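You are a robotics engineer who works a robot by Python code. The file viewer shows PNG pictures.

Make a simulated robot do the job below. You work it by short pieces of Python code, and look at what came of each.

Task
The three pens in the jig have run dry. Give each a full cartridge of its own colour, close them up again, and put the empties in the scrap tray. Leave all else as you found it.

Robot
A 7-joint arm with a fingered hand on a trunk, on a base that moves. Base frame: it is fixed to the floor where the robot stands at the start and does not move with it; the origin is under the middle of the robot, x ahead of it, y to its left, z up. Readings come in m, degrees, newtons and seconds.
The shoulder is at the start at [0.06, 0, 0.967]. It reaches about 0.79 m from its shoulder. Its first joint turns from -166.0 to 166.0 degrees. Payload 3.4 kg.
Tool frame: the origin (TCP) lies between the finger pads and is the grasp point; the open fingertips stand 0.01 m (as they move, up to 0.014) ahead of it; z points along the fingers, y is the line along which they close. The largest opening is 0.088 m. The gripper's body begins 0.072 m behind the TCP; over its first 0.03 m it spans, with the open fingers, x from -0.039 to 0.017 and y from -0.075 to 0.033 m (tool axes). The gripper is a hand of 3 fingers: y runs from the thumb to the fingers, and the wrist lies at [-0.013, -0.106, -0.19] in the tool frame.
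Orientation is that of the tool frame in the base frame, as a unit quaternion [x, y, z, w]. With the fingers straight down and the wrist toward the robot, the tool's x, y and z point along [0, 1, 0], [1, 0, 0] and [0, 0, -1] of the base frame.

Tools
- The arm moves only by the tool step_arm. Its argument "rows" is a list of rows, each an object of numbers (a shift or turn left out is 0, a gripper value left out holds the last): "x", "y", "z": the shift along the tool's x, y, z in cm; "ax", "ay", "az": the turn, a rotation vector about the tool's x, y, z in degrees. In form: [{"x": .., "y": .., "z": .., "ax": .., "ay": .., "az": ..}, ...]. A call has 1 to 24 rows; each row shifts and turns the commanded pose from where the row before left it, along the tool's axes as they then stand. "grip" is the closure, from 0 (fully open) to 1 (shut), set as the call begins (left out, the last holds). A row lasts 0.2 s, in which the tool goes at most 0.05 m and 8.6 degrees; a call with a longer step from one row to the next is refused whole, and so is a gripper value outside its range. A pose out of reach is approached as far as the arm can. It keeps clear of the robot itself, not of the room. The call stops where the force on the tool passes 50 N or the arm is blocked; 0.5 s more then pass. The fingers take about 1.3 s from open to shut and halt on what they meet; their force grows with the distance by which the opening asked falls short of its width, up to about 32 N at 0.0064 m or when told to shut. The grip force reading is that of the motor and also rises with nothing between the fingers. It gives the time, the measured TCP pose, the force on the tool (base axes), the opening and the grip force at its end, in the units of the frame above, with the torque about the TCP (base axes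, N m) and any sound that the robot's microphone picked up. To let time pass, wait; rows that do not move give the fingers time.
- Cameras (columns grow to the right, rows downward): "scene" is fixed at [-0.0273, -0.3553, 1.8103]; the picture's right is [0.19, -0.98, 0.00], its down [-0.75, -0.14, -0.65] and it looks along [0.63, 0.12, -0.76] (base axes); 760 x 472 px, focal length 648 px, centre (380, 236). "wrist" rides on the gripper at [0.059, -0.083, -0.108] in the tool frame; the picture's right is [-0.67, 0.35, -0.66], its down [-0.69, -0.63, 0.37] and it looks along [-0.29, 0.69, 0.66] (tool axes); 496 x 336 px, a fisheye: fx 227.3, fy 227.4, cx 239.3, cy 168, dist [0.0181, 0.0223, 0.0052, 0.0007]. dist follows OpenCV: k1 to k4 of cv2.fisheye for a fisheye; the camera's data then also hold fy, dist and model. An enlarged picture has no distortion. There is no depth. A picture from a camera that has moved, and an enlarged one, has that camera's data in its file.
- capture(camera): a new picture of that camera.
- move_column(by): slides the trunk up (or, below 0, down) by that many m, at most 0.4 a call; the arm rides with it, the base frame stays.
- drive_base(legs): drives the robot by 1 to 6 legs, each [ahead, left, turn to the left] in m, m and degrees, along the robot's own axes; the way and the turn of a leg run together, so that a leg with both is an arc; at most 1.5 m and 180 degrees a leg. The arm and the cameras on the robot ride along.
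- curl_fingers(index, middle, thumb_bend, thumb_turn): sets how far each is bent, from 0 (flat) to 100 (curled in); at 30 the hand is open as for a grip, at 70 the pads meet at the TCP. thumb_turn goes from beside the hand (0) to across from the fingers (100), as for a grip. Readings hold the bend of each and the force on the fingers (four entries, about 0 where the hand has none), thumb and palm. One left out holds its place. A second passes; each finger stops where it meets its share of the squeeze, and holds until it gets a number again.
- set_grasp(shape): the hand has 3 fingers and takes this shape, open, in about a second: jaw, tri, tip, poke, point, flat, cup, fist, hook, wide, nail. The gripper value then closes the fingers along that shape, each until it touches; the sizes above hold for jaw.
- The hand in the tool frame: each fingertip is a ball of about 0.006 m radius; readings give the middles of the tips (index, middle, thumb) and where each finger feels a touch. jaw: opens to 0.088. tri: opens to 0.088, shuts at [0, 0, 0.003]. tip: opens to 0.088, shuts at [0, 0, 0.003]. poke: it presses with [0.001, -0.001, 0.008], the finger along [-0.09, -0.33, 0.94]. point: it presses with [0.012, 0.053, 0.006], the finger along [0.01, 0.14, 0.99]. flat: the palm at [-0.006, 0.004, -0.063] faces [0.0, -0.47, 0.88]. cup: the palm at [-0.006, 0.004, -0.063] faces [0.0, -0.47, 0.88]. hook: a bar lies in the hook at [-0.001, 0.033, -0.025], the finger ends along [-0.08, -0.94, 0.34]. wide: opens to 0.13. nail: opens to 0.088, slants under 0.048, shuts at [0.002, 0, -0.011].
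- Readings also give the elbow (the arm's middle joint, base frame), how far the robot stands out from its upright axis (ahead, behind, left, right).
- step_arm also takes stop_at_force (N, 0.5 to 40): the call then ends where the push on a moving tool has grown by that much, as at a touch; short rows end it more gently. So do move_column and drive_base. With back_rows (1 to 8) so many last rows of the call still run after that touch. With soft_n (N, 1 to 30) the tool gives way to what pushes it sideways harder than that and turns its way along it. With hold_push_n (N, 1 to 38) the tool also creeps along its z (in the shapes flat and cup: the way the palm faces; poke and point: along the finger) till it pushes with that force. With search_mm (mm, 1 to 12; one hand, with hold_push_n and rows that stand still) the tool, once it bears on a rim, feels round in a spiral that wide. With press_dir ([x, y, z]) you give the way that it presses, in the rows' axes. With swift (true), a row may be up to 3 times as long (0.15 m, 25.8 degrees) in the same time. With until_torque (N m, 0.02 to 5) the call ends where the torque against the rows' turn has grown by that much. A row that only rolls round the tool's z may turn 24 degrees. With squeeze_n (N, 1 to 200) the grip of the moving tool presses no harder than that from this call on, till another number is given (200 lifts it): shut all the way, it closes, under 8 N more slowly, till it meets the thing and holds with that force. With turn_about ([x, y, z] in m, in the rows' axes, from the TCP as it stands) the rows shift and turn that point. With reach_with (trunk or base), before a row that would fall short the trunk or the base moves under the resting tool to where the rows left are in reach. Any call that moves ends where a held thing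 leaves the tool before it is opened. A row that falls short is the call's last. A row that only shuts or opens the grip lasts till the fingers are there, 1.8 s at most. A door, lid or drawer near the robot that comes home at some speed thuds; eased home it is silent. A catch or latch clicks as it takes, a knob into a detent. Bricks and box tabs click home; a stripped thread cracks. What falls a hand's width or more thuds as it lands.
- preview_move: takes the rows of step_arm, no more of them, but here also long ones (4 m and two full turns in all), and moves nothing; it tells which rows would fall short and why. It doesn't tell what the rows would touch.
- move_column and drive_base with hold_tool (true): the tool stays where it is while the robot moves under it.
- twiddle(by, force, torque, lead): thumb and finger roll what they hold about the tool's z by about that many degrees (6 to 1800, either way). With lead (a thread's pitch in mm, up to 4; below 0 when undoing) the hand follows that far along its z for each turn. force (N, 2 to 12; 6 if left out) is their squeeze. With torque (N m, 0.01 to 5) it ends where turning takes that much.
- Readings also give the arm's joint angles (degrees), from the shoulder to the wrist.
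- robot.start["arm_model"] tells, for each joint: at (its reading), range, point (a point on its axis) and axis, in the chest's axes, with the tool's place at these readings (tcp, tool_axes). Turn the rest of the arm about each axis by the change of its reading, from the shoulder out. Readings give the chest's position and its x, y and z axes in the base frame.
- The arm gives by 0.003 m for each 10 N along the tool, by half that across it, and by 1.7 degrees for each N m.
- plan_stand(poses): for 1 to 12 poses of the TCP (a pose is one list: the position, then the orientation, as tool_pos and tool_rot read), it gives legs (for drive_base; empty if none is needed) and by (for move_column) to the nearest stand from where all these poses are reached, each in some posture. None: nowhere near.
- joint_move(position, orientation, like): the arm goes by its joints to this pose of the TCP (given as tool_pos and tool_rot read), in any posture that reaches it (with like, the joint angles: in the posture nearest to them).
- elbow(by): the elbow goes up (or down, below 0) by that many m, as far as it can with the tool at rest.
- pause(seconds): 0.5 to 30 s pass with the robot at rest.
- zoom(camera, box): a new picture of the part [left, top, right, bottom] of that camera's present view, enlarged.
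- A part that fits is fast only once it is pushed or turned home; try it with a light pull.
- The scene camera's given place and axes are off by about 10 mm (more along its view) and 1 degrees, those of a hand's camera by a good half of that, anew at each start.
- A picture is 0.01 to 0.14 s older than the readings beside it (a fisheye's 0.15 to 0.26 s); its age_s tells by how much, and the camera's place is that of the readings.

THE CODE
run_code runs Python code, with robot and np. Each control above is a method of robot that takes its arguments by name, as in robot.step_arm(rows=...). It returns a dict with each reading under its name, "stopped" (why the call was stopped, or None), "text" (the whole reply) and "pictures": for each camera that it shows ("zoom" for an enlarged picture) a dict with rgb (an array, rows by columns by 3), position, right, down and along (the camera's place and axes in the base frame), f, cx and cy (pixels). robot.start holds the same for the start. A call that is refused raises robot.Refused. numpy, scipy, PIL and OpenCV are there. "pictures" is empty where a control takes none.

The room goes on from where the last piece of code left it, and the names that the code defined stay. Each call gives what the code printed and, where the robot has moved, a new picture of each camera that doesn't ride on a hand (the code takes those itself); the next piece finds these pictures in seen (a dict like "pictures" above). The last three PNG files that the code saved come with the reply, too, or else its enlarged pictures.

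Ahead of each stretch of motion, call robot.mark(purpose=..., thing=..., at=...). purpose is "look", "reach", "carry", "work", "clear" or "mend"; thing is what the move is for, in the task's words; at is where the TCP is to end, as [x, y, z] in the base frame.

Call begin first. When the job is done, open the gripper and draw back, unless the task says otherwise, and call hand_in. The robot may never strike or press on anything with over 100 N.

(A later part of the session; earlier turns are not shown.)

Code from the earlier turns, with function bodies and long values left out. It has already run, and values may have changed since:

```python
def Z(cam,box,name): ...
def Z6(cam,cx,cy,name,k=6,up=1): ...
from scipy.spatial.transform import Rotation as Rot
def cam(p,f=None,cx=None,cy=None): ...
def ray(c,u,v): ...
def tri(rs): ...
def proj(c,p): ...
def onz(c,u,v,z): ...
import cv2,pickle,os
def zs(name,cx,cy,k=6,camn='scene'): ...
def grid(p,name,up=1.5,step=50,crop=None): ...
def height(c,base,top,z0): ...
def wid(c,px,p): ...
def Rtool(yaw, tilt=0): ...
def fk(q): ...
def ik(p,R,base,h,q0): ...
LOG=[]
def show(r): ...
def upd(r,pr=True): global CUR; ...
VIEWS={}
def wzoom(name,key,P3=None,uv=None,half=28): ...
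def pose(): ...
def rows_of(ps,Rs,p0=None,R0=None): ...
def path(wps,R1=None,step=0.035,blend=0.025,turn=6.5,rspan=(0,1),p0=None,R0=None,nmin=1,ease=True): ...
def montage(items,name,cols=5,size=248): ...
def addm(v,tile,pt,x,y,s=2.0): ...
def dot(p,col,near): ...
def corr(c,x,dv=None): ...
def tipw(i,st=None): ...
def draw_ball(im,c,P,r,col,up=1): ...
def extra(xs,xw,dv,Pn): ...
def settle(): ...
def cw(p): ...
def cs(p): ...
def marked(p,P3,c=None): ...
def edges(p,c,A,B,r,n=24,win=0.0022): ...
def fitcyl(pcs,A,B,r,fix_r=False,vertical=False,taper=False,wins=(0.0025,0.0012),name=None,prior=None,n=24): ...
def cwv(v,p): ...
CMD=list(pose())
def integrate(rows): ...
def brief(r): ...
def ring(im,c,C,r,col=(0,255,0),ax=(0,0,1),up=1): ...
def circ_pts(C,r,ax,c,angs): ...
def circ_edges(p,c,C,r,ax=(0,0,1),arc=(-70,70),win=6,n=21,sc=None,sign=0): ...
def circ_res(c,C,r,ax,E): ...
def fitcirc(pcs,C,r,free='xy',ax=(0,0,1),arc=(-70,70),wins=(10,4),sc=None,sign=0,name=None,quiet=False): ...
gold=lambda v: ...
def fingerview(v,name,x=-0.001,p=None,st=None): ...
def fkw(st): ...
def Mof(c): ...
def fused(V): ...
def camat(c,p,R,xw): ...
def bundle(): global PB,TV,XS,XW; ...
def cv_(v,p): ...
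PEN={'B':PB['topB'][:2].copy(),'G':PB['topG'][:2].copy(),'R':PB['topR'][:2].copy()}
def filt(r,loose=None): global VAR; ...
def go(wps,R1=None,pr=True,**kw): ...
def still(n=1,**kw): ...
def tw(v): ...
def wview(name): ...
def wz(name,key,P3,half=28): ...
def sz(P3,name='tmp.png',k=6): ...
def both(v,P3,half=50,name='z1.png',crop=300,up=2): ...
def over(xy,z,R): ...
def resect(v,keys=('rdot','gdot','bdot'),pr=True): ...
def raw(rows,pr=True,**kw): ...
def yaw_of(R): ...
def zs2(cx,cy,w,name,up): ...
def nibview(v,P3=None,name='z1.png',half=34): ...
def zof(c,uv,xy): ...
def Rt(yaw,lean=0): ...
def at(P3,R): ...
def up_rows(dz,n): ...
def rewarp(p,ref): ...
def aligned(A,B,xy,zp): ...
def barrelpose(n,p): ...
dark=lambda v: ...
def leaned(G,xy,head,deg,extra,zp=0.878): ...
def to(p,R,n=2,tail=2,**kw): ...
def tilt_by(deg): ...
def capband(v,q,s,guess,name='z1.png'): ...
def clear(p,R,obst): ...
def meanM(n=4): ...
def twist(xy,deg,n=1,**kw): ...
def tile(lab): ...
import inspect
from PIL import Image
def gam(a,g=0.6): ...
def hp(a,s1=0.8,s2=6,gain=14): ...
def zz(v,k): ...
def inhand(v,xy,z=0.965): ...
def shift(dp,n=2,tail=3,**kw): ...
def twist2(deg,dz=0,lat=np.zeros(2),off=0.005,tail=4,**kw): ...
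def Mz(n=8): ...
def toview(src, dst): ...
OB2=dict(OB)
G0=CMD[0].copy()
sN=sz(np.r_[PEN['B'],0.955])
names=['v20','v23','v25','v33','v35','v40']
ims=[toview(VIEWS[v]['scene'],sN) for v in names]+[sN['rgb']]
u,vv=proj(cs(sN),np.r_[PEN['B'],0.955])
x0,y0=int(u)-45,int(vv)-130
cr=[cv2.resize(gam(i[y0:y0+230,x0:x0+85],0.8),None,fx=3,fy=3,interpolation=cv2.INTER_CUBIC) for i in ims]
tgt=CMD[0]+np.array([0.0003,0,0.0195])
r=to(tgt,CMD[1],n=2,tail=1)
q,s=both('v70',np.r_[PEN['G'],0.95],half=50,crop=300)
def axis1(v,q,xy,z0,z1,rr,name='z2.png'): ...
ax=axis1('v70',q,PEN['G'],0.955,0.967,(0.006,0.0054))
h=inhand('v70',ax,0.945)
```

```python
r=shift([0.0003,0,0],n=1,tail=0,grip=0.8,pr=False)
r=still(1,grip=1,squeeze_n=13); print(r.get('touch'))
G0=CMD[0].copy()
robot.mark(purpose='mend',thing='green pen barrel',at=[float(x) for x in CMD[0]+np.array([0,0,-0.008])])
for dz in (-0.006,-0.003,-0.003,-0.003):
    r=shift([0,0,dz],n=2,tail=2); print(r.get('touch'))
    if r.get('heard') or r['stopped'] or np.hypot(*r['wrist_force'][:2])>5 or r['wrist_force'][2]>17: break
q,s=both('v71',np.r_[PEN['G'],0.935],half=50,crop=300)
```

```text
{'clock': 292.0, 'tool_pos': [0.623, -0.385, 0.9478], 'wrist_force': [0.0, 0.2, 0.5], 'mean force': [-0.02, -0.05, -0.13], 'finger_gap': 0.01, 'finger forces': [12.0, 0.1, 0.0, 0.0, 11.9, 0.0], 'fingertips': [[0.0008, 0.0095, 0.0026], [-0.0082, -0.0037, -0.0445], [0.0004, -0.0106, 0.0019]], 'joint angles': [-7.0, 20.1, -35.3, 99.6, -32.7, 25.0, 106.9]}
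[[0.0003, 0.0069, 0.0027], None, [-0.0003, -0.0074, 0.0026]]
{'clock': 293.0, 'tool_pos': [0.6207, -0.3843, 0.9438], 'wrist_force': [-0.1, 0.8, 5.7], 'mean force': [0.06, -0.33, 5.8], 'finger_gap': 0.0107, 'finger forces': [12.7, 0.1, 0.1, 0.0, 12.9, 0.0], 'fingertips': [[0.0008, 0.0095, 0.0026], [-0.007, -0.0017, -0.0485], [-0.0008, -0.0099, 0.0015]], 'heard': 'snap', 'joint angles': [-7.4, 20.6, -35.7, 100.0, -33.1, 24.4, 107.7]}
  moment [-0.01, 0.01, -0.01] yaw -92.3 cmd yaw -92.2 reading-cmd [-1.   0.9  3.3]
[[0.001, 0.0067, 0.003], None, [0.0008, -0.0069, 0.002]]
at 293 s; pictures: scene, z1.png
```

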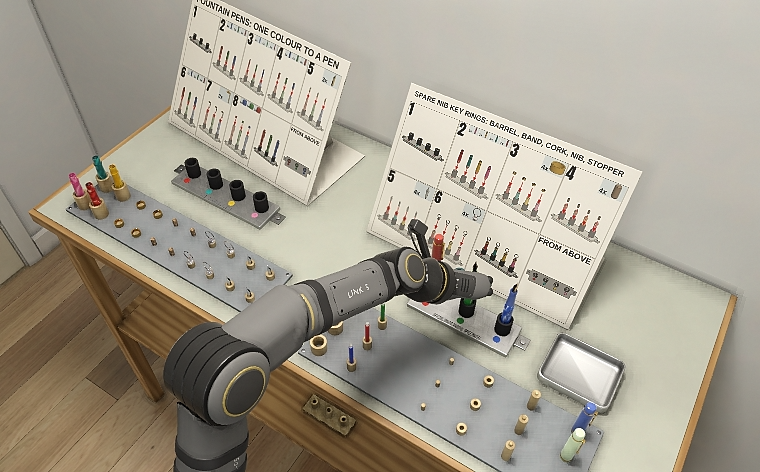

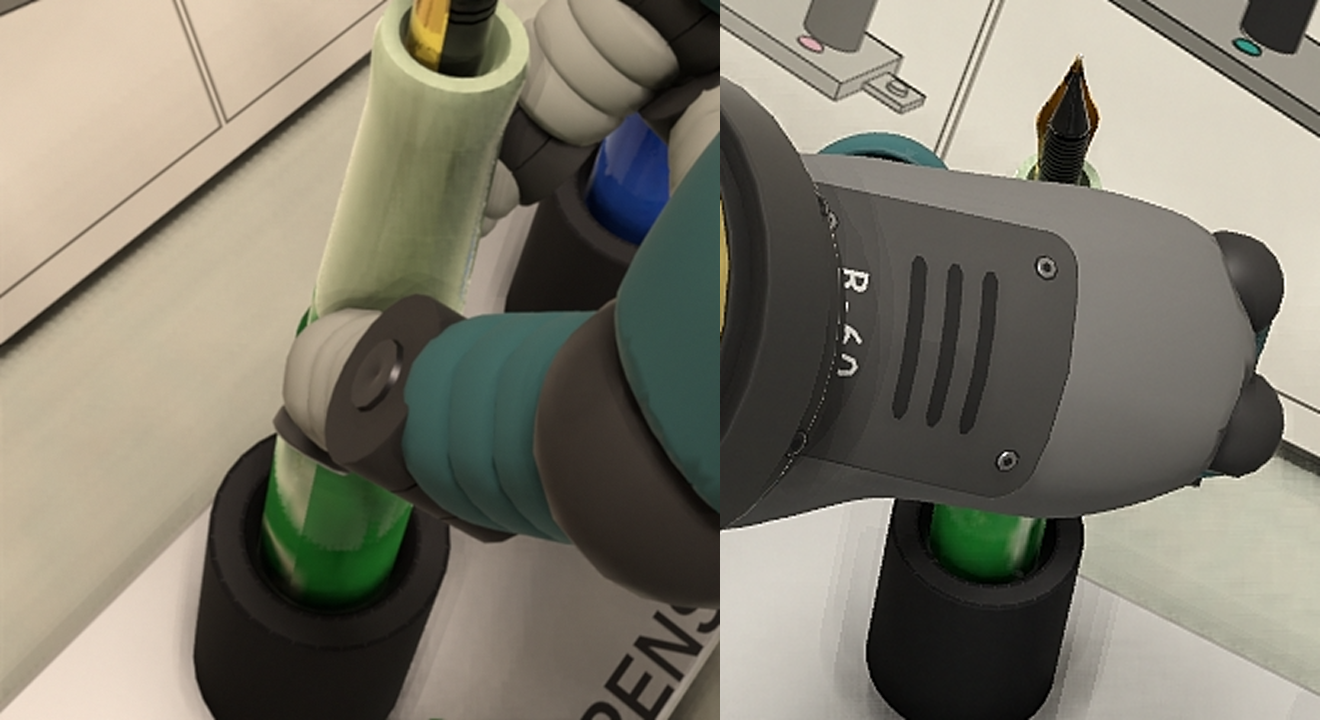

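```python
robot.mark(purpose='work',thing='green pen barrel',at=[float(x) for x in G0+np.array([0,0,0.0005])])
r=shift([0,0,0.0062],n=2,tail=3); print(r.get('touch'))
q,s=both('v72',np.r_[PEN['G'],0.935],half=50,crop=300)
```

```text
{'clock': 294.7, 'tool_pos': [0.623, -0.3859, 0.9459], 'wrist_force': [-0.2, 0.7, -0.1], 'mean force': [0.22, 1.07, -0.01], 'finger_gap': 0.0098, 'finger forces': [10.4, 0.1, 0.1, 0.0, 11.4, 0.0], 'fingertips': [[0.0008, 0.0095, 0.0026], [-0.007, -0.0017, -0.0485], [-0.0008, -0.0099, 0.0015]], 'joint angles': [-7.2, 20.2, -35.4, 99.6, -32.7, 25.2, 106.9]}
  moment [0.02, -0.01, -0.02] yaw -92.3 cmd yaw -92.2 reading-cmd [ 1.3 -0.7 -0.8]
[[0.0006, 0.0071, 0.0032], None, [-0.0001, -0.0073, 0.0019]]
at 295 s; pictures: scene, z1.png
```

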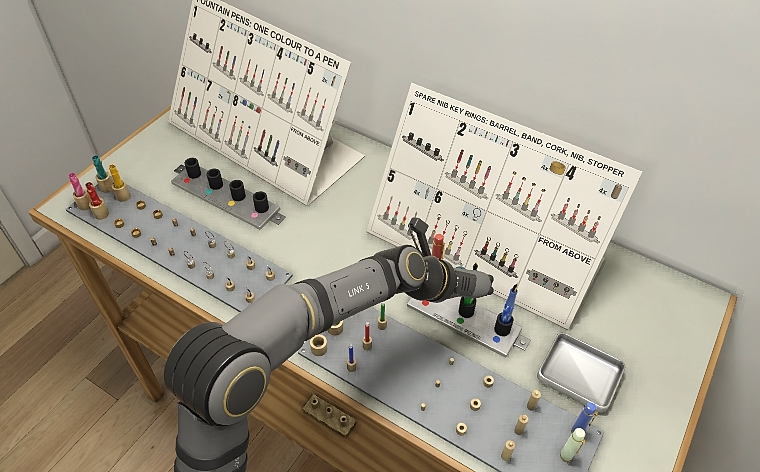

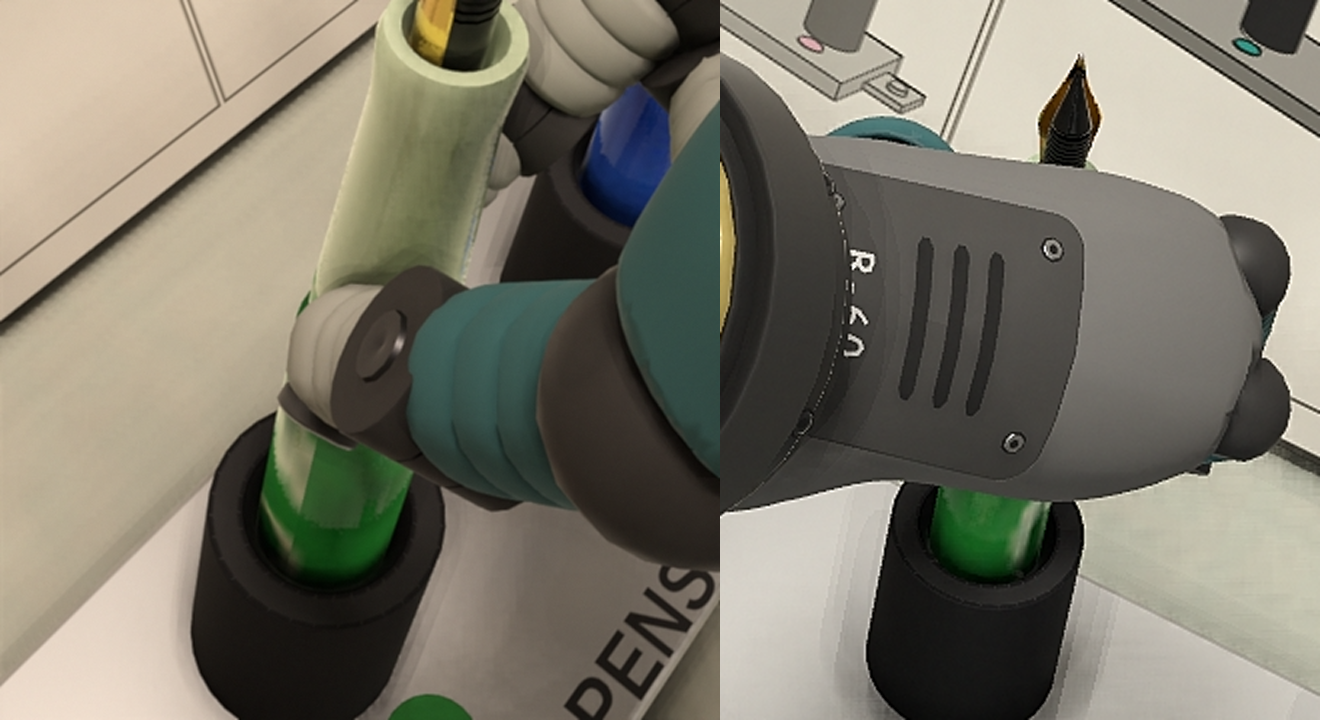

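```python
r=shift([0,0,0.0025],n=1,tail=3); print(r.get('touch'))
q,s=both('v73',np.r_[PEN['G'],0.935],half=50,crop=300)
```

```text
{'clock': 295.5, 'tool_pos': [0.6228, -0.3846, 0.9466], 'wrist_force': [0.4, 0.8, -3.5], 'mean force': [0.46, 0.85, -3.75], 'finger_gap': 0.0095, 'finger forces': [9.9, 0.0, 0.1, 0.0, 10.5, 0.0], 'fingertips': [[0.0008, 0.0095, 0.0026], [-0.007, -0.0017, -0.0485], [0.0005, -0.0111, 0.0024]], 'joint angles': [-7.2, 20.0, -35.3, 99.5, -32.7, 25.5, 106.7]}
  moment [0.02, 0.02, -0.01] yaw -92.2 cmd yaw -92.2 reading-cmd [ 1.1  0.6 -2.6]
[[0.0003, 0.0066, 0.0031], None, [0.0002, -0.0068, 0.0031]]
at 296 s; pictures: scene, z1.png
```

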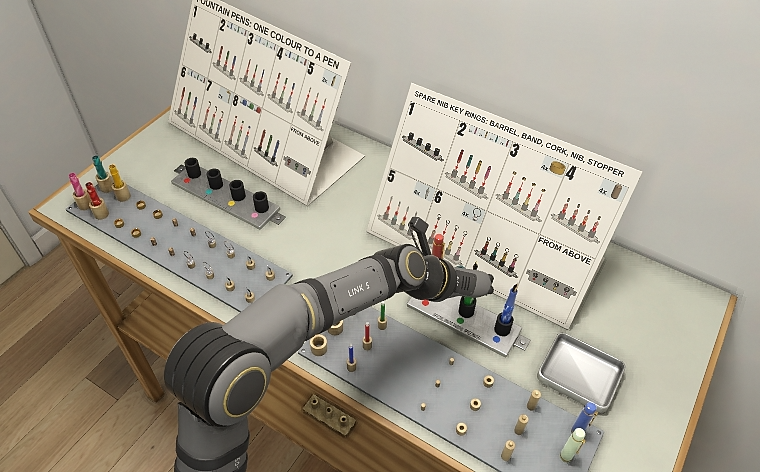

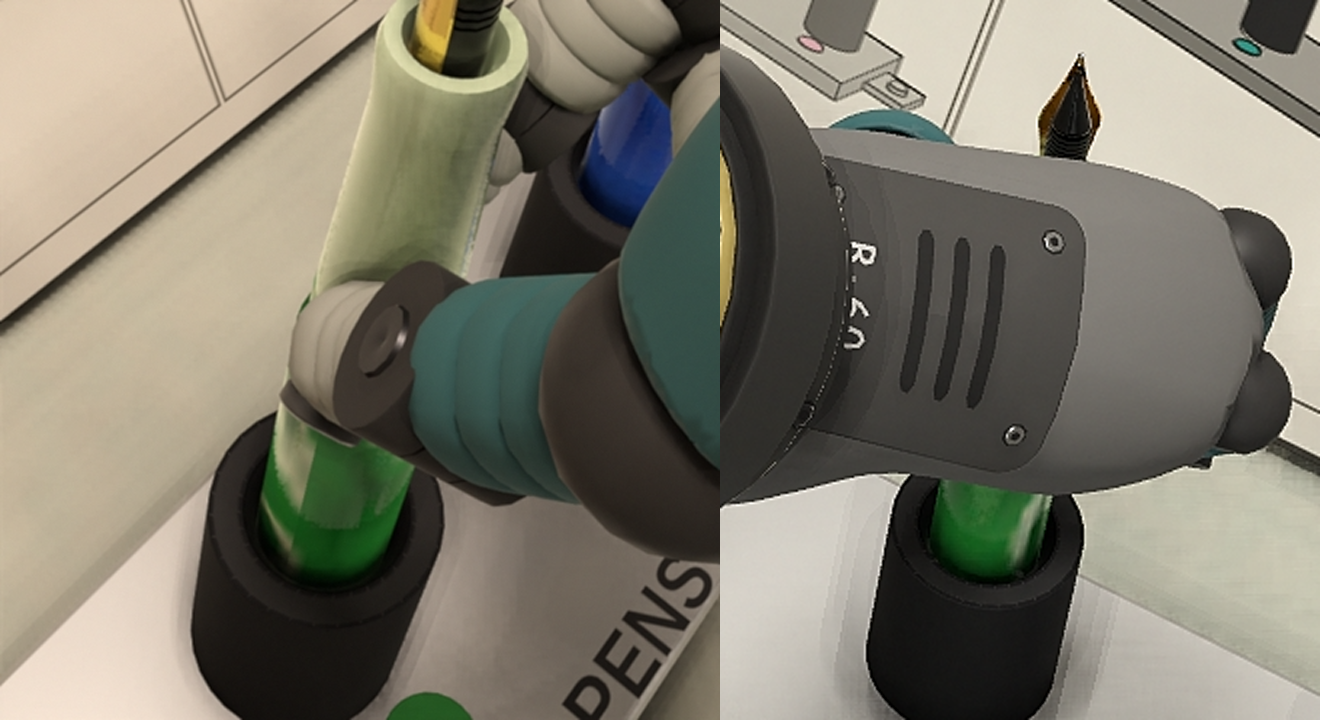

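```python
ref=VIEWS['v54']['scene']
names=['v49','v50','v51','v54','v56']
ims=[toview(VIEWS[v]['scene'],ref) for v in names]
u,vv=proj(cs(ref),np.r_[PEN['G'],0.985]); x0,y0=int(u)-35,int(vv)-55
cr=[cv2.resize(gam(i[y0:y0+100,x0:x0+70],0.7),None,fx=5,fy=5,interpolation=cv2.INTER_CUBIC) for i in ims]
for c_,n_ in zip(cr,names):
    cv2.putText(c_,n_,(5,25),0,0.8,(255,0,0),2)
    for yy in range(0,500,50):
        for xx in range(0,350,50): cv2.circle(c_,(xx,yy),1,(255,0,0),-1)
Image.fromarray(np.hstack(cr)).save('z1.png')
print([k for k in robot.start.keys()])
print([m_ for m_ in dir(robot) if not m_.startswith('_')])
```

```text
['stopped', 'text', 'clock', 'tool_pos', 'tool_rot', 'wrist_force', 'moment', 'finger_gap', 'grasp_force', 'shape', 'bend', 'finger forces', 'fingertips', 'joint angles', 'elbow', 'trunk travel left (down, up)', 'robot x, y, heading', 'stands out', 'chest position', 'chest axes', 'pictures', 'arm_model']
['Refused', 'start']
at 296 s; pictures: z1.png
```

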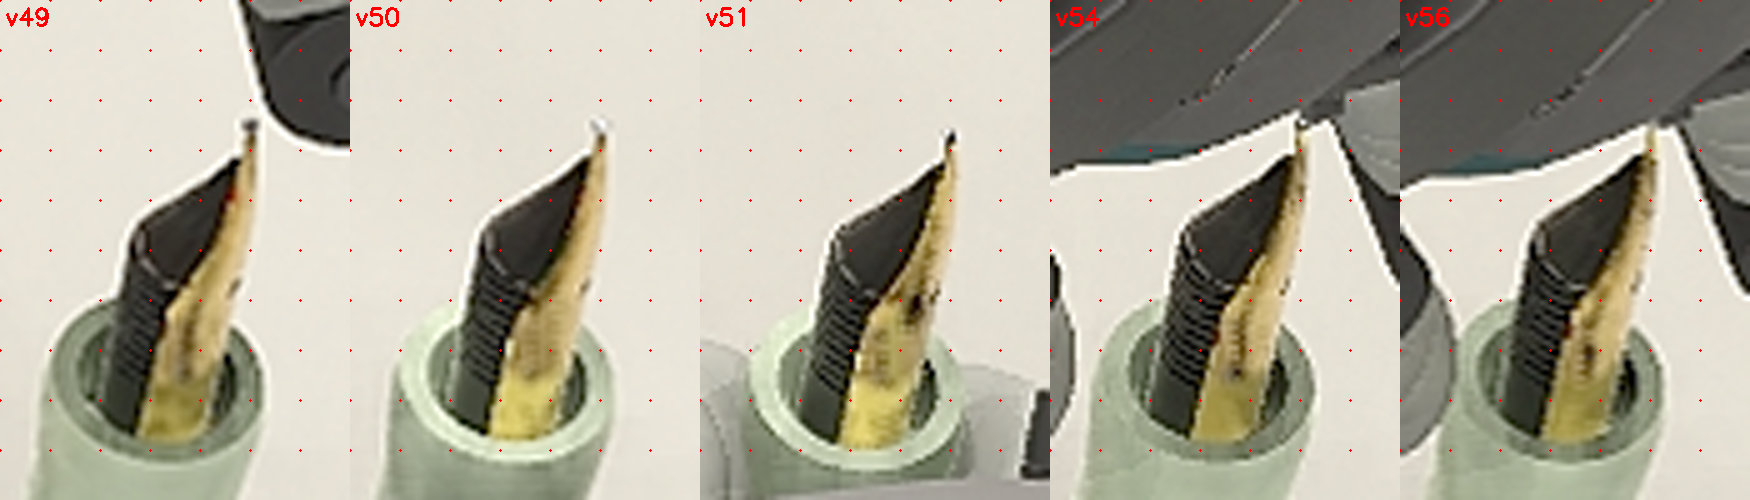

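```python
ref=VIEWS['v52']['scene']
names=['v47','v49','v52','v54','v62']
ims=[toview(VIEWS[v]['scene'],ref) for v in names]
u,vv=proj(cs(ref),np.r_[PEN['G'],0.918]); x0,y0=int(u)-40,int(vv)-65
cr=[cv2.resize(gam(i[y0:y0+130,x0:x0+80],0.7),None,fx=4.5,fy=4.5,interpolation=cv2.INTER_CUBIC) for i in ims]
for c_,n_ in zip(cr,names):
    cv2.putText(c_,n_,(5,25),0,0.8,(255,0,0),2)
    for yy in range(0,580,50):
        for xx in range(0,360,50): cv2.circle(c_,(xx,yy),1,(255,0,0),-1)
Image.fromarray(np.hstack(cr)).save('z1.png')
def shiftof(a,b,box):
    x0,y0,x1,y1=box; A=a[y0:y1,x0:x1].astype(np.float32).mean(2); Bb=b[y0-5:y1+5,x0-5:x1+5].astype(np.float32).mean(2)
    A=cv2.resize(A,None,fx=8,fy=8,interpolation=cv2.INTER_CUBIC); Bb=cv2.resize(Bb,None,fx=8,fy=8,interpolation=cv2.INTER_CUBIC)
    m_=cv2.matchTemplate(Bb,A,cv2.TM_CCOEFF_NORMED); i=np.unravel_index(m_.argmax(),m_.shape); return (i[1]/8-5,i[0]/8-5,round(float(m_.max()),2))
for n_,i in zip(names,ims): print(n_,'barrel',shiftof(ims[2],i,(int(u)-14,int(vv)-10,int(u)+16,int(vv)+40)))
ref=VIEWS['v54']['scene']; names=['v49','v50','v51','v54','v56']; ims=[toview(VIEWS[v]['scene'],ref) for v in names]
u,vv=proj(cs(ref),np.r_[PEN['G'],0.985]); x0,y0=int(u)-35,int(vv)-55
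for n_,i in zip(names,ims): print(n_,'blade edge',shiftof(ims[0],i,(x0+26,y0+56,x0+38,y0+82)),'rim',shiftof(ims[0],i,(x0+44,y0+60,x0+60,y0+95)))
```

```text
v47 barrel (np.float64(0.0), np.float64(0.0), 0.99)
v49 barrel (np.float64(0.0), np.float64(0.0), 0.98)
v52 barrel (np.float64(0.0), np.float64(0.0), 1.0)
v54 barrel (np.float64(0.0), np.float64(0.0), 0.99)
v62 barrel (np.float64(0.0), np.float64(0.0), 0.98)
v49 blade edge (np.float64(0.0), np.float64(0.0), 1.0) rim (np.float64(0.0), np.float64(0.0), 1.0)
v50 blade edge (np.float64(-1.375), np.float64(4.25), 0.75) rim (np.float64(0.0), np.float64(-0.125), 0.84)
v51 blade edge (np.float64(-0.25), np.float64(1.875), 0.81) rim (np.float64(-4.25), np.float64(-5.0), 0.48)
v54 blade edge (np.float64(0.75), np.float64(0.375), 0.92) rim (np.float64(0.125), np.float64(0.125), 0.98)
v56 blade edge (np.float64(0.75), np.float64(0.5), 0.92) rim (np.float64(0.0), np.float64(0.0), 0.99)
at 296 s; pictures: z1.png
```

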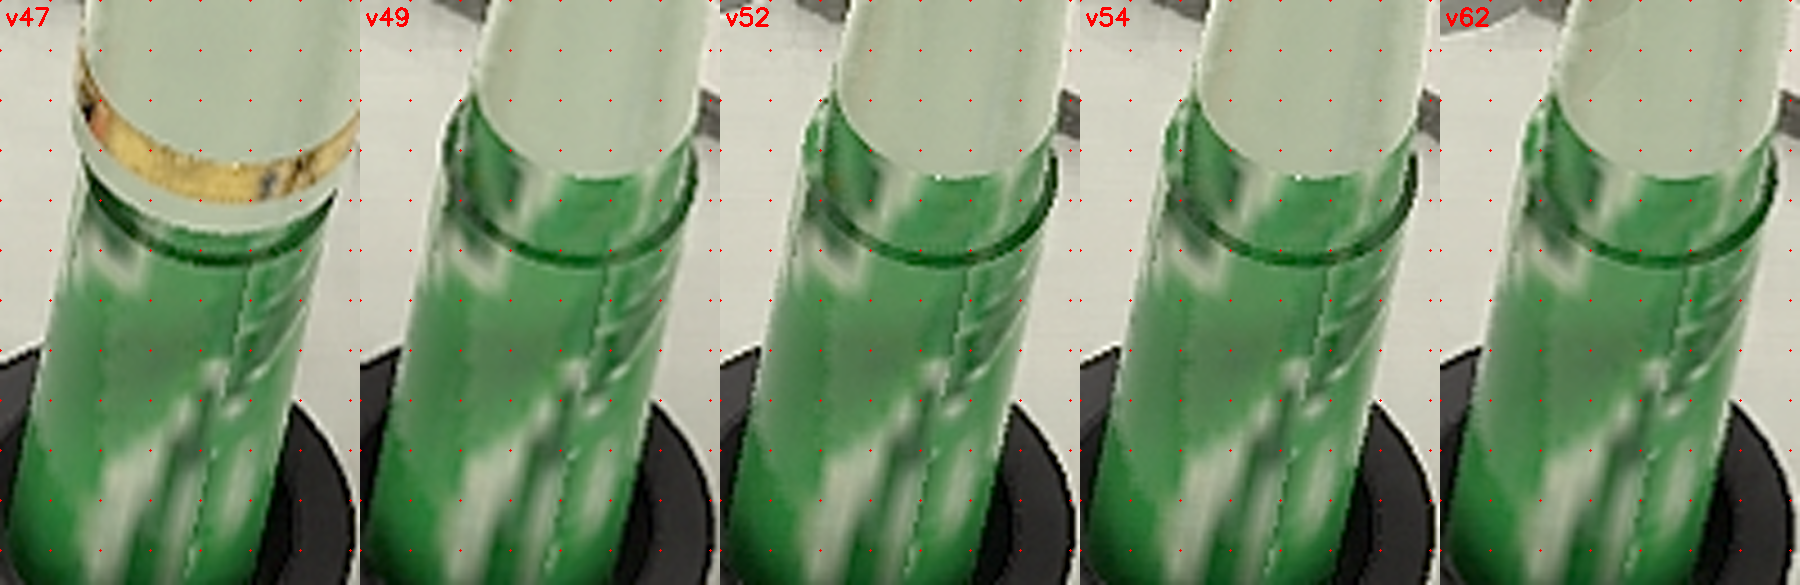

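```python
for i,l in enumerate(LOG):
    if l['shape']!='tip' or i in (32,35): print(i,l['shape'],l['bend'],l['fingertips'],l['finger forces'],l['grasp_force'])
D_=np.array([[l['bend'][0],*l['fingertips'][0],l['bend'][2],*l['fingertips'][2]] for l in LOG if l['shape']=='tip'])
for b0 in sorted(set(D_[:,0])): k=D_[:,0]==b0; print('index',b0,k.sum(),np.round(D_[k,1:4].mean(0)*1000,1))
for b0 in sorted(set(D_[:,4])): k=D_[:,4]==b0; print('thumb',b0,k.sum(),np.round(D_[k,5:8].mean(0)*1000,1))
```

```text
0 jaw [30.0, 30.0, 30.0, 97.0] [[0.005, 0.049, 0.0022], [-0.0094, 0.05, 0.0026], [0.0004, -0.0501, 0.0008]] [0.0, 0.1, 0.0, 0.1, 0.1, 0.2] 0.0
24 tri [31.0, 34.0, 34.0, 98.0] [[0.0069, 0.0484, 0.003], [-0.0075, 0.0466, 0.0035], [0.0002, -0.0496, 0.0016]] [0.0, 0.1, 0.1, 0.0, 0.0, 0.0] 0.1
25 tri [61.0, 62.0, 61.0, 100.0] [[0.007, 0.0161, 0.0025], [-0.0076, 0.0156, 0.0017], [-0.0001, -0.0136, 0.0028]] [0.0, 0.1, 0.0, 0.0, 0.1, 0.0] 0.1
26 tri [72.0, 65.0, 65.0, 100.0] [[0.0051, -0.0004, 0.0027], [-0.0067, 0.0093, 0.0051], [0.0009, -0.0068, 0.0007]] [17.2, 18.1, 0.1, 0.0, 10.9, 0.0] 22.1
27 tri [50.0, 50.0, 50.0, 100.0] [[0.007, 0.028, 0.0034], [-0.0074, 0.0277, 0.0029], [0.0004, -0.0288, 0.0027]] [0.0, 0.0, 0.0, 0.1, 0.0, 0.0] 0.1
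32 tip [73.0, 99.0, 70.0, 100.0] [[0.0033, -0.0038, 0.0003], [-0.0071, -0.003, -0.0463], [-0.0036, -0.002, -0.0003]] [0.0, 0.0, 0.0, 0.1, 0.0, 0.0] 20.2
33 fingers [80.0, 100.0, 57.0, 100.0] [[0.0051, -0.0193, -0.0096], [-0.0074, -0.0023, -0.0487], [-0.0057, -0.021, 0.0022]] [0.0, 0.0, 0.1, 0.0, 0.0, 0.1] 0.1
34 fingers [80.0, 100.0, 55.0, 100.0] [[0.0051, -0.0193, -0.0096], [-0.0074, -0.0023, -0.0487], [-0.0042, -0.0215, 0.0017]] [0.0, 0.0, 0.0, 0.1, 0.0, 0.0] 0.1
35 tip [61.0, 93.0, 60.0, 100.0] [[-0.0007, 0.015, 0.003], [-0.0072, -0.0033, -0.0397], [-0.0001, -0.0174, 0.0022]] [0.1, 0.1, 0.0, 0.1, 0.1, 0.0] 0.1
index 31.0 2 [ 0.6 48.2  2.5]
index 47.0 2 [-0.5 30.   3.5]
index 53.0 2 [ 0.  24.2  4.4]
index 54.0 2 [ 0.5 22.3  3.8]
index 55.0 8 [-0.  21.5  3.1]
index 56.0 1 [-0.3 21.3  3.9]
index 57.0 9 [-0.  19.7  2.9]
index 58.0 5 [ 0.1 18.5  3. ]
index 59.0 9 [-0.1 17.2  3.8]
index 60.0 4 [-0.7 16.2  3.4]
index 61.0 4 [-0.5 14.6  3. ]
index 62.0 2 [-0.4 13.2  3.9]
index 63.0 2 [ 0.2 13.   3.4]
index 64.0 5 [ 0.4 10.6  4. ]
index 65.0 8 [ 1.  10.2  3.4]
index 66.0 7 [0.7 9.  3. ]
index 67.0 17 [1.1 8.2 3.3]
index 68.0 24 [1.6 7.6 3.3]
index 69.0 24 [1.4 6.8 3.3]
index 70.0 6 [0.7 6.4 2.1]
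index 71.0 5 [1.5 3.5 2.1]
index 73.0 10 [ 2.8 -2.7  0.8]
index 80.0 2 [  6.4 -18.2  -7.7]
thumb 30.0 2 [  0.2 -49.8   1. ]
thumb 48.0 2 [  0.2 -30.5   3.3]
thumb 52.0 1 [  0.6 -23.2   2.3]
thumb 53.0 1 [  0.1 -24.    2.7]
thumb 55.0 4 [  0.3 -23.6   2.9]
thumb 56.0 8 [  0.4 -21.8   2.7]
thumb 57.0 3 [ -0.3 -21.4   2.9]
thumb 58.0 7 [ -0.1 -20.3   2.7]
thumb 59.0 5 [ -0.4 -18.7   2.5]
thumb 60.0 9 [ -0.3 -17.7   2.3]
thumb 61.0 6 [  0.3 -16.8   2.6]
thumb 62.0 2 [  0.2 -13.6   1.5]
thumb 63.0 6 [  0.9 -14.    2.3]
thumb 64.0 5 [ -0.6 -13.    2.7]
thumb 65.0 11 [  0.3 -10.1   1.9]
thumb 66.0 37 [  1.  -10.    2.1]
thumb 67.0 21 [ 1.  -8.6  1.9]
thumb 68.0 5 [ 0.  -7.6  2. ]
thumb 69.0 7 [-0.7 -9.   3.4]
thumb 70.0 13 [-1.  -4.   1.2]
thumb 71.0 1 [-2.7 -3.9  1.6]
thumb 75.0 2 [-4.5  9.  -5.7]
thumb 81.0 1 [-2.8 11.4 -7. ]
thumb 87.0 1 [-1.5 13.2 -6.9]
at 296 s; pictures: none, as the robot has not moved
```

```python
OB3={k:v for k,v in OB2.items() if k!='self'}
for lean,zc in ((16,0.949),(9,0.964)):
    for yw in range(-120,61,15):
        R_=Rt(yw,lean); p_=at(np.r_[PEN['G'],zc],R_); c_=clear(p_,R_,OB3); print(lean,yw,{k:v for k,v in c_.items() if v<40})
# the key-ring card behind the jig
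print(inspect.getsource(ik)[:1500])
```

```text
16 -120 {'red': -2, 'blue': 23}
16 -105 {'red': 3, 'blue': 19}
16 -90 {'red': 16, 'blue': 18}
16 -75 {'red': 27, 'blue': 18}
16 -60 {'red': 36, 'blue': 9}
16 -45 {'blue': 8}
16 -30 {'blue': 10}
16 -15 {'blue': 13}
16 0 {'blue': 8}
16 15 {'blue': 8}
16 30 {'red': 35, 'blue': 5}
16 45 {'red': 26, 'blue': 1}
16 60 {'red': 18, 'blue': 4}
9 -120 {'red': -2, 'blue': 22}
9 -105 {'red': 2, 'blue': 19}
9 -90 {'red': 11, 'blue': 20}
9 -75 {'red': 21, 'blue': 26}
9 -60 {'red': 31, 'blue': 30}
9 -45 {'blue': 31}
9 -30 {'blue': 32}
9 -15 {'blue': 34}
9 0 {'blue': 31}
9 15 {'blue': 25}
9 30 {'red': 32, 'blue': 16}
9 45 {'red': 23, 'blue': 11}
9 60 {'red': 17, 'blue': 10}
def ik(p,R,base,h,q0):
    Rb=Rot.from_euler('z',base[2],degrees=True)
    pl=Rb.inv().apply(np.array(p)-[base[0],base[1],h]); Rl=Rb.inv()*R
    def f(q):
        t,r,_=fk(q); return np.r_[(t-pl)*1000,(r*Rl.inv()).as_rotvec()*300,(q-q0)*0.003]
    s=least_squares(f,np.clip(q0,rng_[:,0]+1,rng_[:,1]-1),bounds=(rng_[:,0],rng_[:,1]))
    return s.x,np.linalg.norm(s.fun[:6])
at 296 s; pictures: none, as the robot has not moved
```

```python
CPN=np.array([0.0005,-0.0012,0.0028])
def atn(P3,R): return np.array(P3,float)-R.apply(CPN)
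off=TV['v70'][0]-(G0-np.array([0.0003,0,0])); print('true-cmd',off*1000); CMD[0]=CMD[0]+off*0.8
RU=Rt(-92,16); tgt=atn(np.r_[PEN['G'],0.949],RU)
robot.mark(purpose='reach',thing='green pen grip section',at=[float(x) for x in tgt])
r=go([tgt],RU,head=2,tail=1,grip=0.72)
q,s=both('v74',np.r_[PEN['G'],0.955],half=50,crop=300)
resect('v74'); h=inhand('v74',PEN['G'],0.949); print(h,TV['v74'][0])
```

```text
true-cmd [1.1203 0.8071 0.2244]
{'clock': 299.1, 'tool_pos': [0.6223, -0.3864, 0.9506], 'wrist_force': [0.1, 0.0, -0.2], 'finger_gap': 0.0269, 'finger forces': [0.0, 0.0, 0.0, 0.0, 0.0, 0.0], 'fingertips': [[-0.0004, 0.0188, 0.0026], [-0.0062, -0.0029, -0.0394], [0.0003, -0.0189, 0.0019]], 'joint angles': [1.1, 28.1, -26.9, 80.2, -22.5, 49.4, 85.8]}
  rows 7 est [ 0.623  -0.3859  0.9512] reading-cmd [-1.1 -0.8 -1. ] [0.15 0.24 0.17]
resect ['rdot', 'gdot'] [ 0.622  -0.3854  0.9514] [-0.4  0.7  0.1] [0.02 0.01 0.01] res [0.  0.4 0.1 0. ]
[ 1.87 -1.1   3.05] [ 0.622  -0.3854  0.9514]
at 299 s; pictures: scene, z1.png
```

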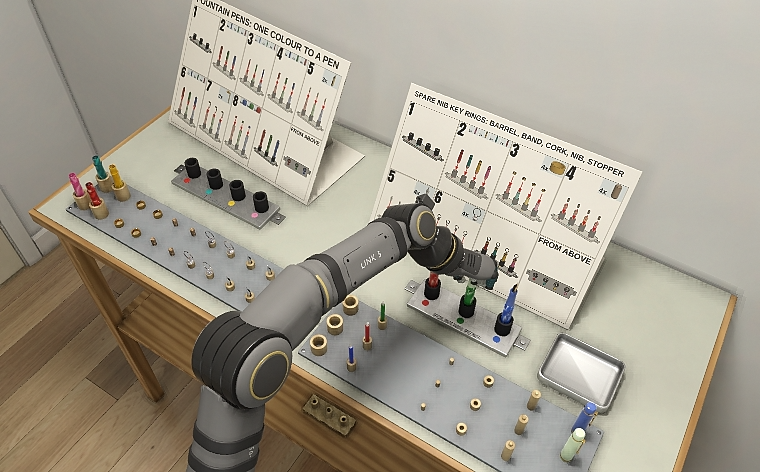

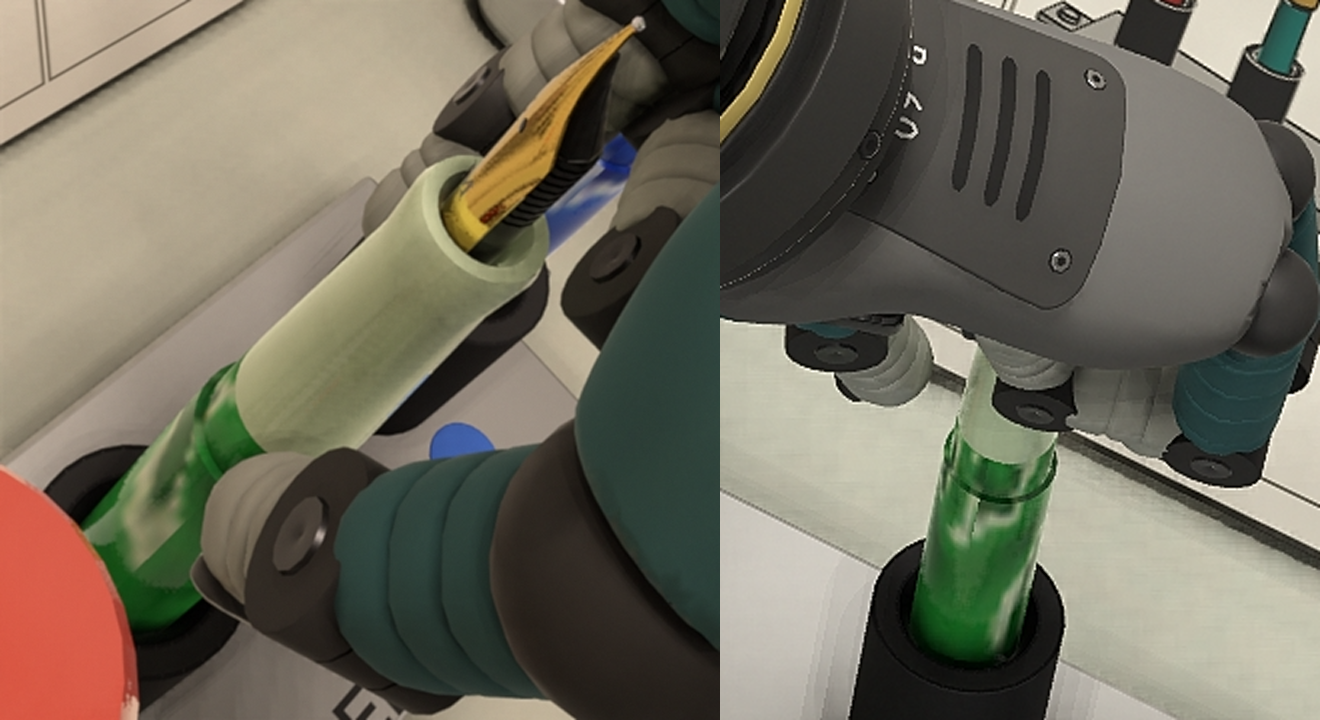

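```python
ax=axis1('v74',q,PEN['G'],0.946,0.962,(0.0064,0.0056)); h2=inhand('v74',ax,0.949); print(h2)
h=(h+h2)/2; d=h-np.array([0.4,-1.2,2.8]); print(d)
CMD[0]=TV['v74'][0].copy(); VAR=np.array([0.4,0.4,0.4])**2
r=raw([dict(x=float(d[0]/10),y=float(d[1]/10),z=float(d[2]/10))],pr=False)
r=still(1,grip=1,squeeze_n=29); print(r.get('touch'))
def twistn(deg,n,dz=0,lat=np.zeros(2),off=0.005,tail=0,**kw):
    ty=CMD[1].apply([0,1,0]); Pv=CMD[0]+CMD[1].apply(CPN)+off*ty; Pv[2]=0; ps,Rs=[],[]
    for x in np.arange(1,n+1)/n:
        dR=Rot.from_euler('z',deg*x,degrees=True); ps.append(Pv+dR.apply(CMD[0]-Pv)+np.r_[lat,dz]*x); Rs.append(dR*CMD[1])
    r=raw(rows_of(ps,Rs,CMD[0],CMD[1])+[{}]*tail,pr=False,**kw)
    print(r['clock'],'yaw',round(yaw_of(pose()[1]),1),'F',r['wrist_force'],'M',r['moment'],'tips',r['fingertips'][0],r['fingertips'][2],'touch',r.get('touch'),r['finger forces'],r.get('heard'),r['stopped'])
    return r
robot.mark(purpose='work',thing='green pen grip section',at=[float(x) for x in CMD[0]])
pics=[]
def snap_():
    p=robot.capture(camera='wrist')['pictures']['wrist']; pics.append(p['rgb'])
if np.hypot(*r['wrist_force'][:2])<3:
    r=twistn(24,3,tail=1)
    for i in range(2):
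        t_=r.get('touch'); F=np.array(r['wrist_force'])
        if r['stopped'] or t_ is None or t_[0] is None or t_[2] is None or np.hypot(*F[:2])>5 or t_[0][0]>0.004: break
        r=twistn(10,2,lat=np.clip(F[:2],-3,3)*0.0001,off=0.003,tail=1)
r=still(1,grip=0.72)
q,s=both('v75',np.r_[PEN['G'],0.965],half=50,crop=300)
```

```text
fit [ 0.6243 -0.3843  0.946 ] [ 0.6243 -0.3843  0.962 ] dia mm [13.612  12.0333] n 48 inl 48 tilt [0. 0.]
[ 1.45 -1.22  2.93]
[1.26 0.04 0.19]
{'clock': 301.3, 'tool_pos': [0.6257, -0.3872, 0.9523], 'wrist_force': [3.0, -0.2, 0.5], 'mean force': [0.55, -0.28, 0.11], 'finger_gap': 0.0059, 'finger forces': [26.5, 0.0, 0.0, 0.0, 26.8, 0.1], 'fingertips': [[0.0023, 0.0068, 0.0028], [-0.007, -0.0028, -0.0452], [-0.001, -0.0103, 0.0027]], 'joint angles': [1.3, 28.5, -26.9, 79.7, -22.3, 49.4, 85.7]}
[[0.0004, 0.0047, 0.0035], None, [-0.0002, -0.0078, 0.0015]]
{'clock': 302.7, 'tool_pos': [0.6241, -0.3862, 0.9512], 'wrist_force': [0.2, -0.1, -1.1], 'mean force': [0.9, -0.32, 0.3], 'finger_gap': 0.0257, 'finger forces': [0.0, 0.0, 0.0, 0.0, 0.1, 0.0], 'fingertips': [[-0.0005, 0.0181, 0.0025], [-0.0077, -0.004, -0.0394], [0.0001, -0.0185, 0.0026]], 'joint angles': [1.3, 28.4, -26.9, 79.9, -22.3, 49.4, 85.7]}
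at 303 s; pictures: scene, z2.png, z1.png
```

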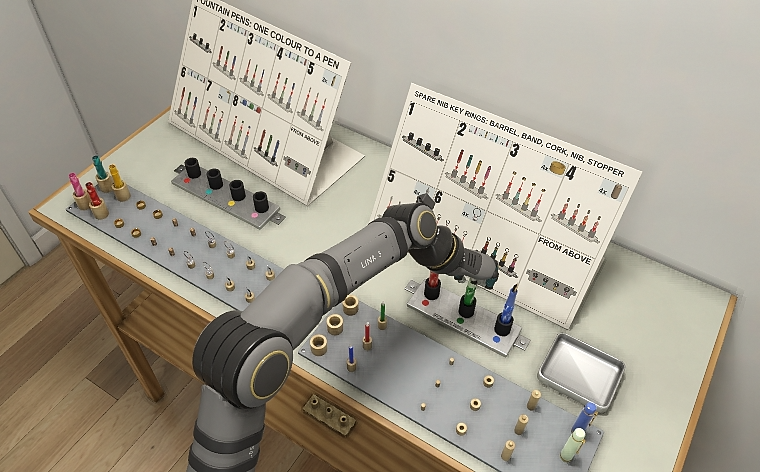

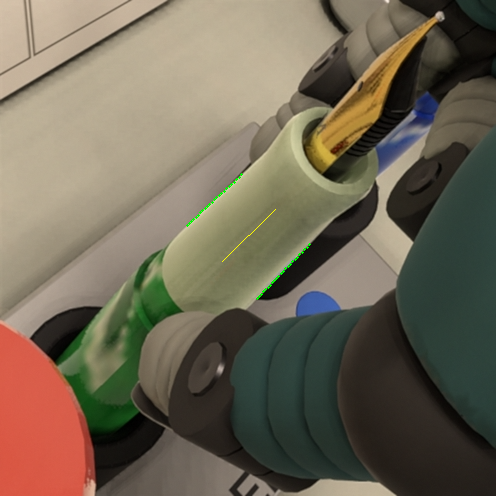

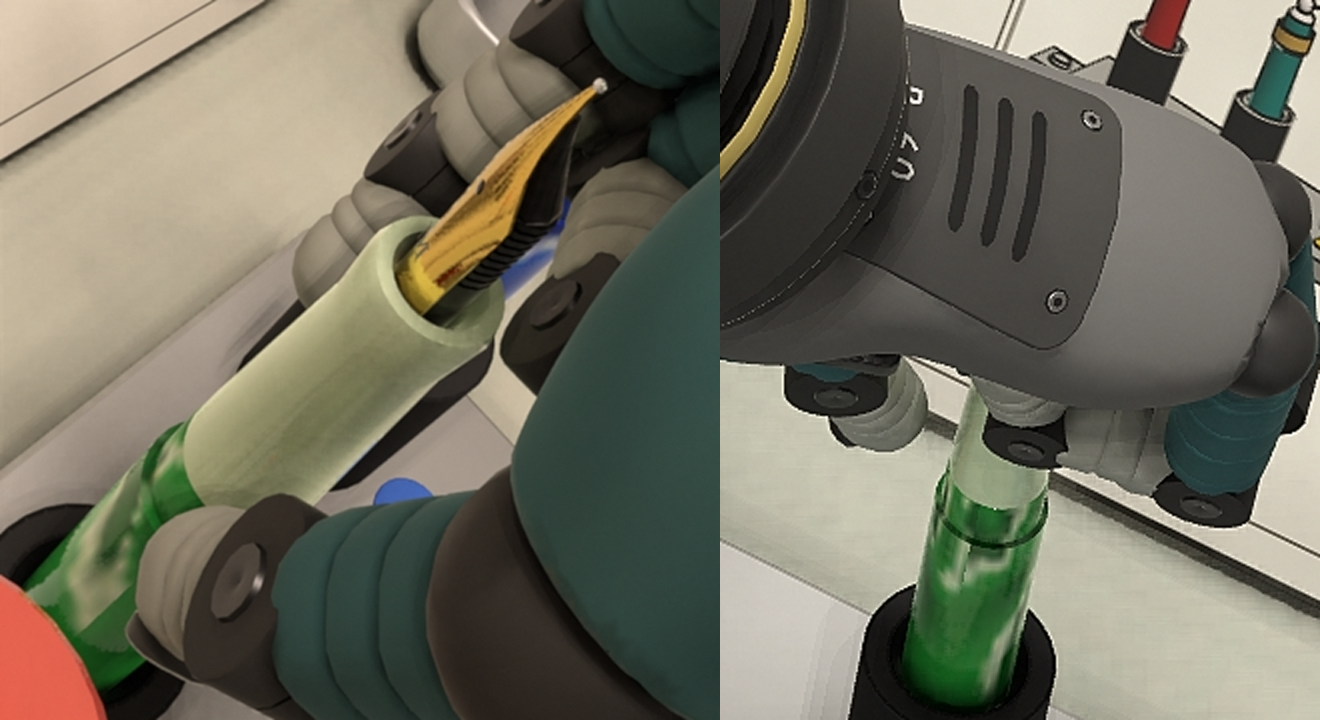

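```python
r=raw([dict(x=-0.07)],pr=False)
r=still(1,grip=1,squeeze_n=29); print(r.get('touch'))
robot.mark(purpose='work',thing='green pen grip section',at=[float(x) for x in CMD[0]])
if np.hypot(*r['wrist_force'][:2])<5:
    r=twistn(24,3,tail=1)
    for i in range(2):
        t_=r.get('touch'); F=np.array(r['wrist_force'])
        if r['stopped'] or t_ is None or t_[0] is None or t_[2] is None or np.hypot(*F[:2])>5.5 or t_[0][0]>0.0045: break
        r=twistn(10,2,lat=np.clip(F[:2],-3,3)*0.0001,off=0.003,tail=1)
r=still(1,grip=0.72)
q,s=both('v76',np.r_[PEN['G'],0.965],half=50,crop=300)
```

```text
{'clock': 305.4, 'tool_pos': [0.6216, -0.3868, 0.9503], 'wrist_force': [-0.7, 0.0, -0.3], 'mean force': [-0.12, 0.12, 0.17], 'finger_gap': 0.0067, 'finger forces': [26.4, 0.1, 0.0, 0.0, 26.2, 0.0], 'fingertips': [[0.0015, 0.007, 0.0034], [-0.007, -0.0035, -0.0456], [-0.0004, -0.0102, 0.0019]], 'joint angles': [1.1, 28.2, -27.0, 80.3, -22.5, 49.2, 85.8]}
[[0.0014, 0.004, 0.0033], None, [0.0005, -0.0071, 0.0021]]
306.8 yaw -68.1 F [2.0, -1.8, 0.1] M [-0.08, 0.02, -0.06] tips [0.0015, 0.007, 0.0034] [0.0047, -0.0113, 0.0025] touch [[0.0009, 0.005, 0.0026], None, [0.0032, -0.008, 0.0016]] [28.7, 0.1, 0.0, 0.0, 27.5, 0.0] None None
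308.4 yaw -58.0 F [0.9, 0.0, -0.9] M [0.0, -0.05, -0.1] tips [0.0015, 0.007, 0.0034] [0.0047, -0.0113, 0.0025] touch [[0.001, 0.0053, 0.0032], None, [0.003, -0.0074, 0.0017]] [28.4, 0.0, 0.0, 0.0, 28.7, 0.0] None None
309.6 yaw -48.5 F [14.5, -12.6, -0.5] M [-0.01, 0.0, -0.11] tips [0.0017, 0.0007, 0.002] [-0.0047, 0.0098, -0.0076] touch [[0.0018, -0.0002, 0.0], None, None] [20.3, 0.1, 0.0, 0.0, 0.0, 0.0] None None
{'clock': 312.1, 'tool_pos': [0.6238, -0.3938, 0.9515], 'wrist_force': [-0.3, 0.9, -0.3], 'mean force': [1.89, -2.65, -0.85], 'finger_gap': 0.0248, 'finger forces': [0.0, 0.1, 0.0, 0.1, 0.0, 0.0], 'fingertips': [[0.0001, 0.0195, 0.0018], [-0.0072, -0.0038, -0.0389], [0.0006, -0.0198, 0.0028]], 'joint angles': [32.3, 22.4, -0.9, 85.6, 6.7, 32.5, 16.1]}
at 312 s; pictures: scene, z1.png
```

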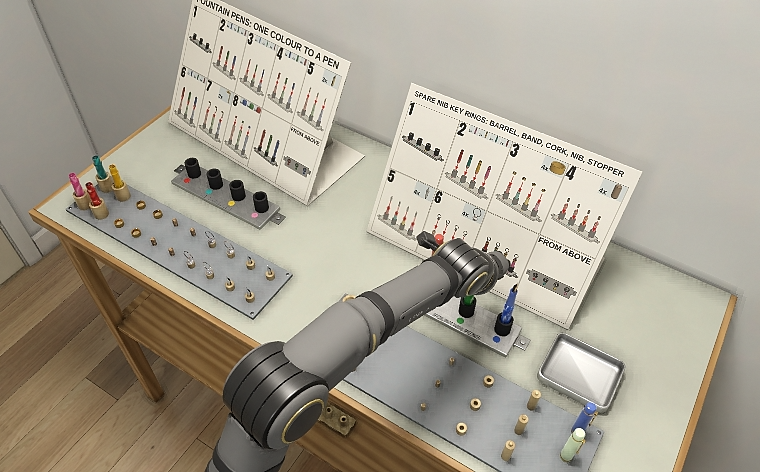

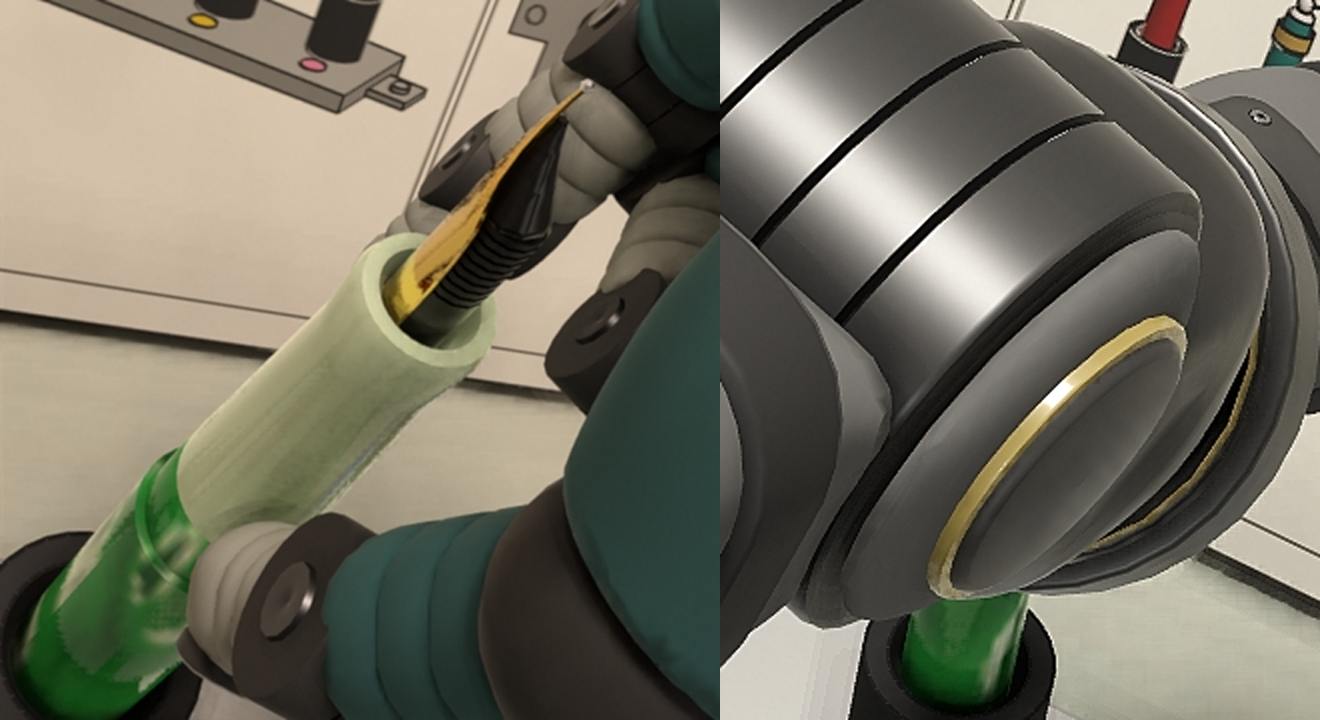

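```python
print(CMD[0],yaw_of(CMD[1]))
RU=Rt(-90,16); ZU=0.947
CPN=np.array([0.0011,-0.0012,0.0028]); tgt=atn(np.r_[PEN['G'],ZU],RU)
robot.mark(purpose='reach',thing='green pen grip section',at=[float(x) for x in tgt])
r=go([tgt],RU,turn=8,tail=1)
q,s=both('v77',np.r_[PEN['G'],0.965],half=50,crop=300)
resect('v77'); h=inhand('v77',PEN['G'],ZU); print(h,TV['v77'][0])
ax=axis1('v77',q,PEN['G'],0.946,0.962,(0.0068,0.006),name=None); h2=inhand('v77',ax,ZU); print(h2)
a=VIEWS['v75']['zooms']['a']['rgb']
Image.fromarray(np.hstack([cv2.resize(gam(i[30:290,220:480],0.8),(780,780),interpolation=cv2.INTER_CUBIC) for i in (a,q['rgb'])])).save('z2.png')
```

```text
[ 0.6212 -0.3871  0.9514] -47.966388185467245
{'clock': 313.9, 'tool_pos': [0.623, -0.3868, 0.9499], 'wrist_force': [-0.3, -0.3, -0.8], 'finger_gap': 0.0248, 'finger forces': [0.1, 0.0, 0.0, 0.1, 0.1, 0.0], 'fingertips': [[0.0001, 0.0195, 0.0018], [-0.0072, -0.0038, -0.0389], [0.0006, -0.0198, 0.0028]], 'joint angles': [0.6, 27.5, -27.7, 81.7, -21.8, 47.0, 84.0]}
  rows 8 est [ 0.6229 -0.386   0.9495] reading-cmd [ 0.1 -1.2  0.5] [-0.15  0.02  0.21]
resect ['rdot', 'gdot'] [ 0.6231 -0.3851  0.9497] [ 0.1  1.2 -0.4] [ 0.03 -0.01  0.07] res [ 2.   2.1 -2.4 -1.5]
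[ 0.8  -0.72  3.  ] [ 0.6231 -0.3851  0.9497]
fit [ 0.6237 -0.3841  0.946 ] [ 0.6237 -0.3841  0.962 ] dia mm [13.765  12.2143] n 48 inl 48 tilt [0. 0.]
[-0.21 -1.03  2.71]
at 314 s; pictures: scene, z1.png, z2.png
```

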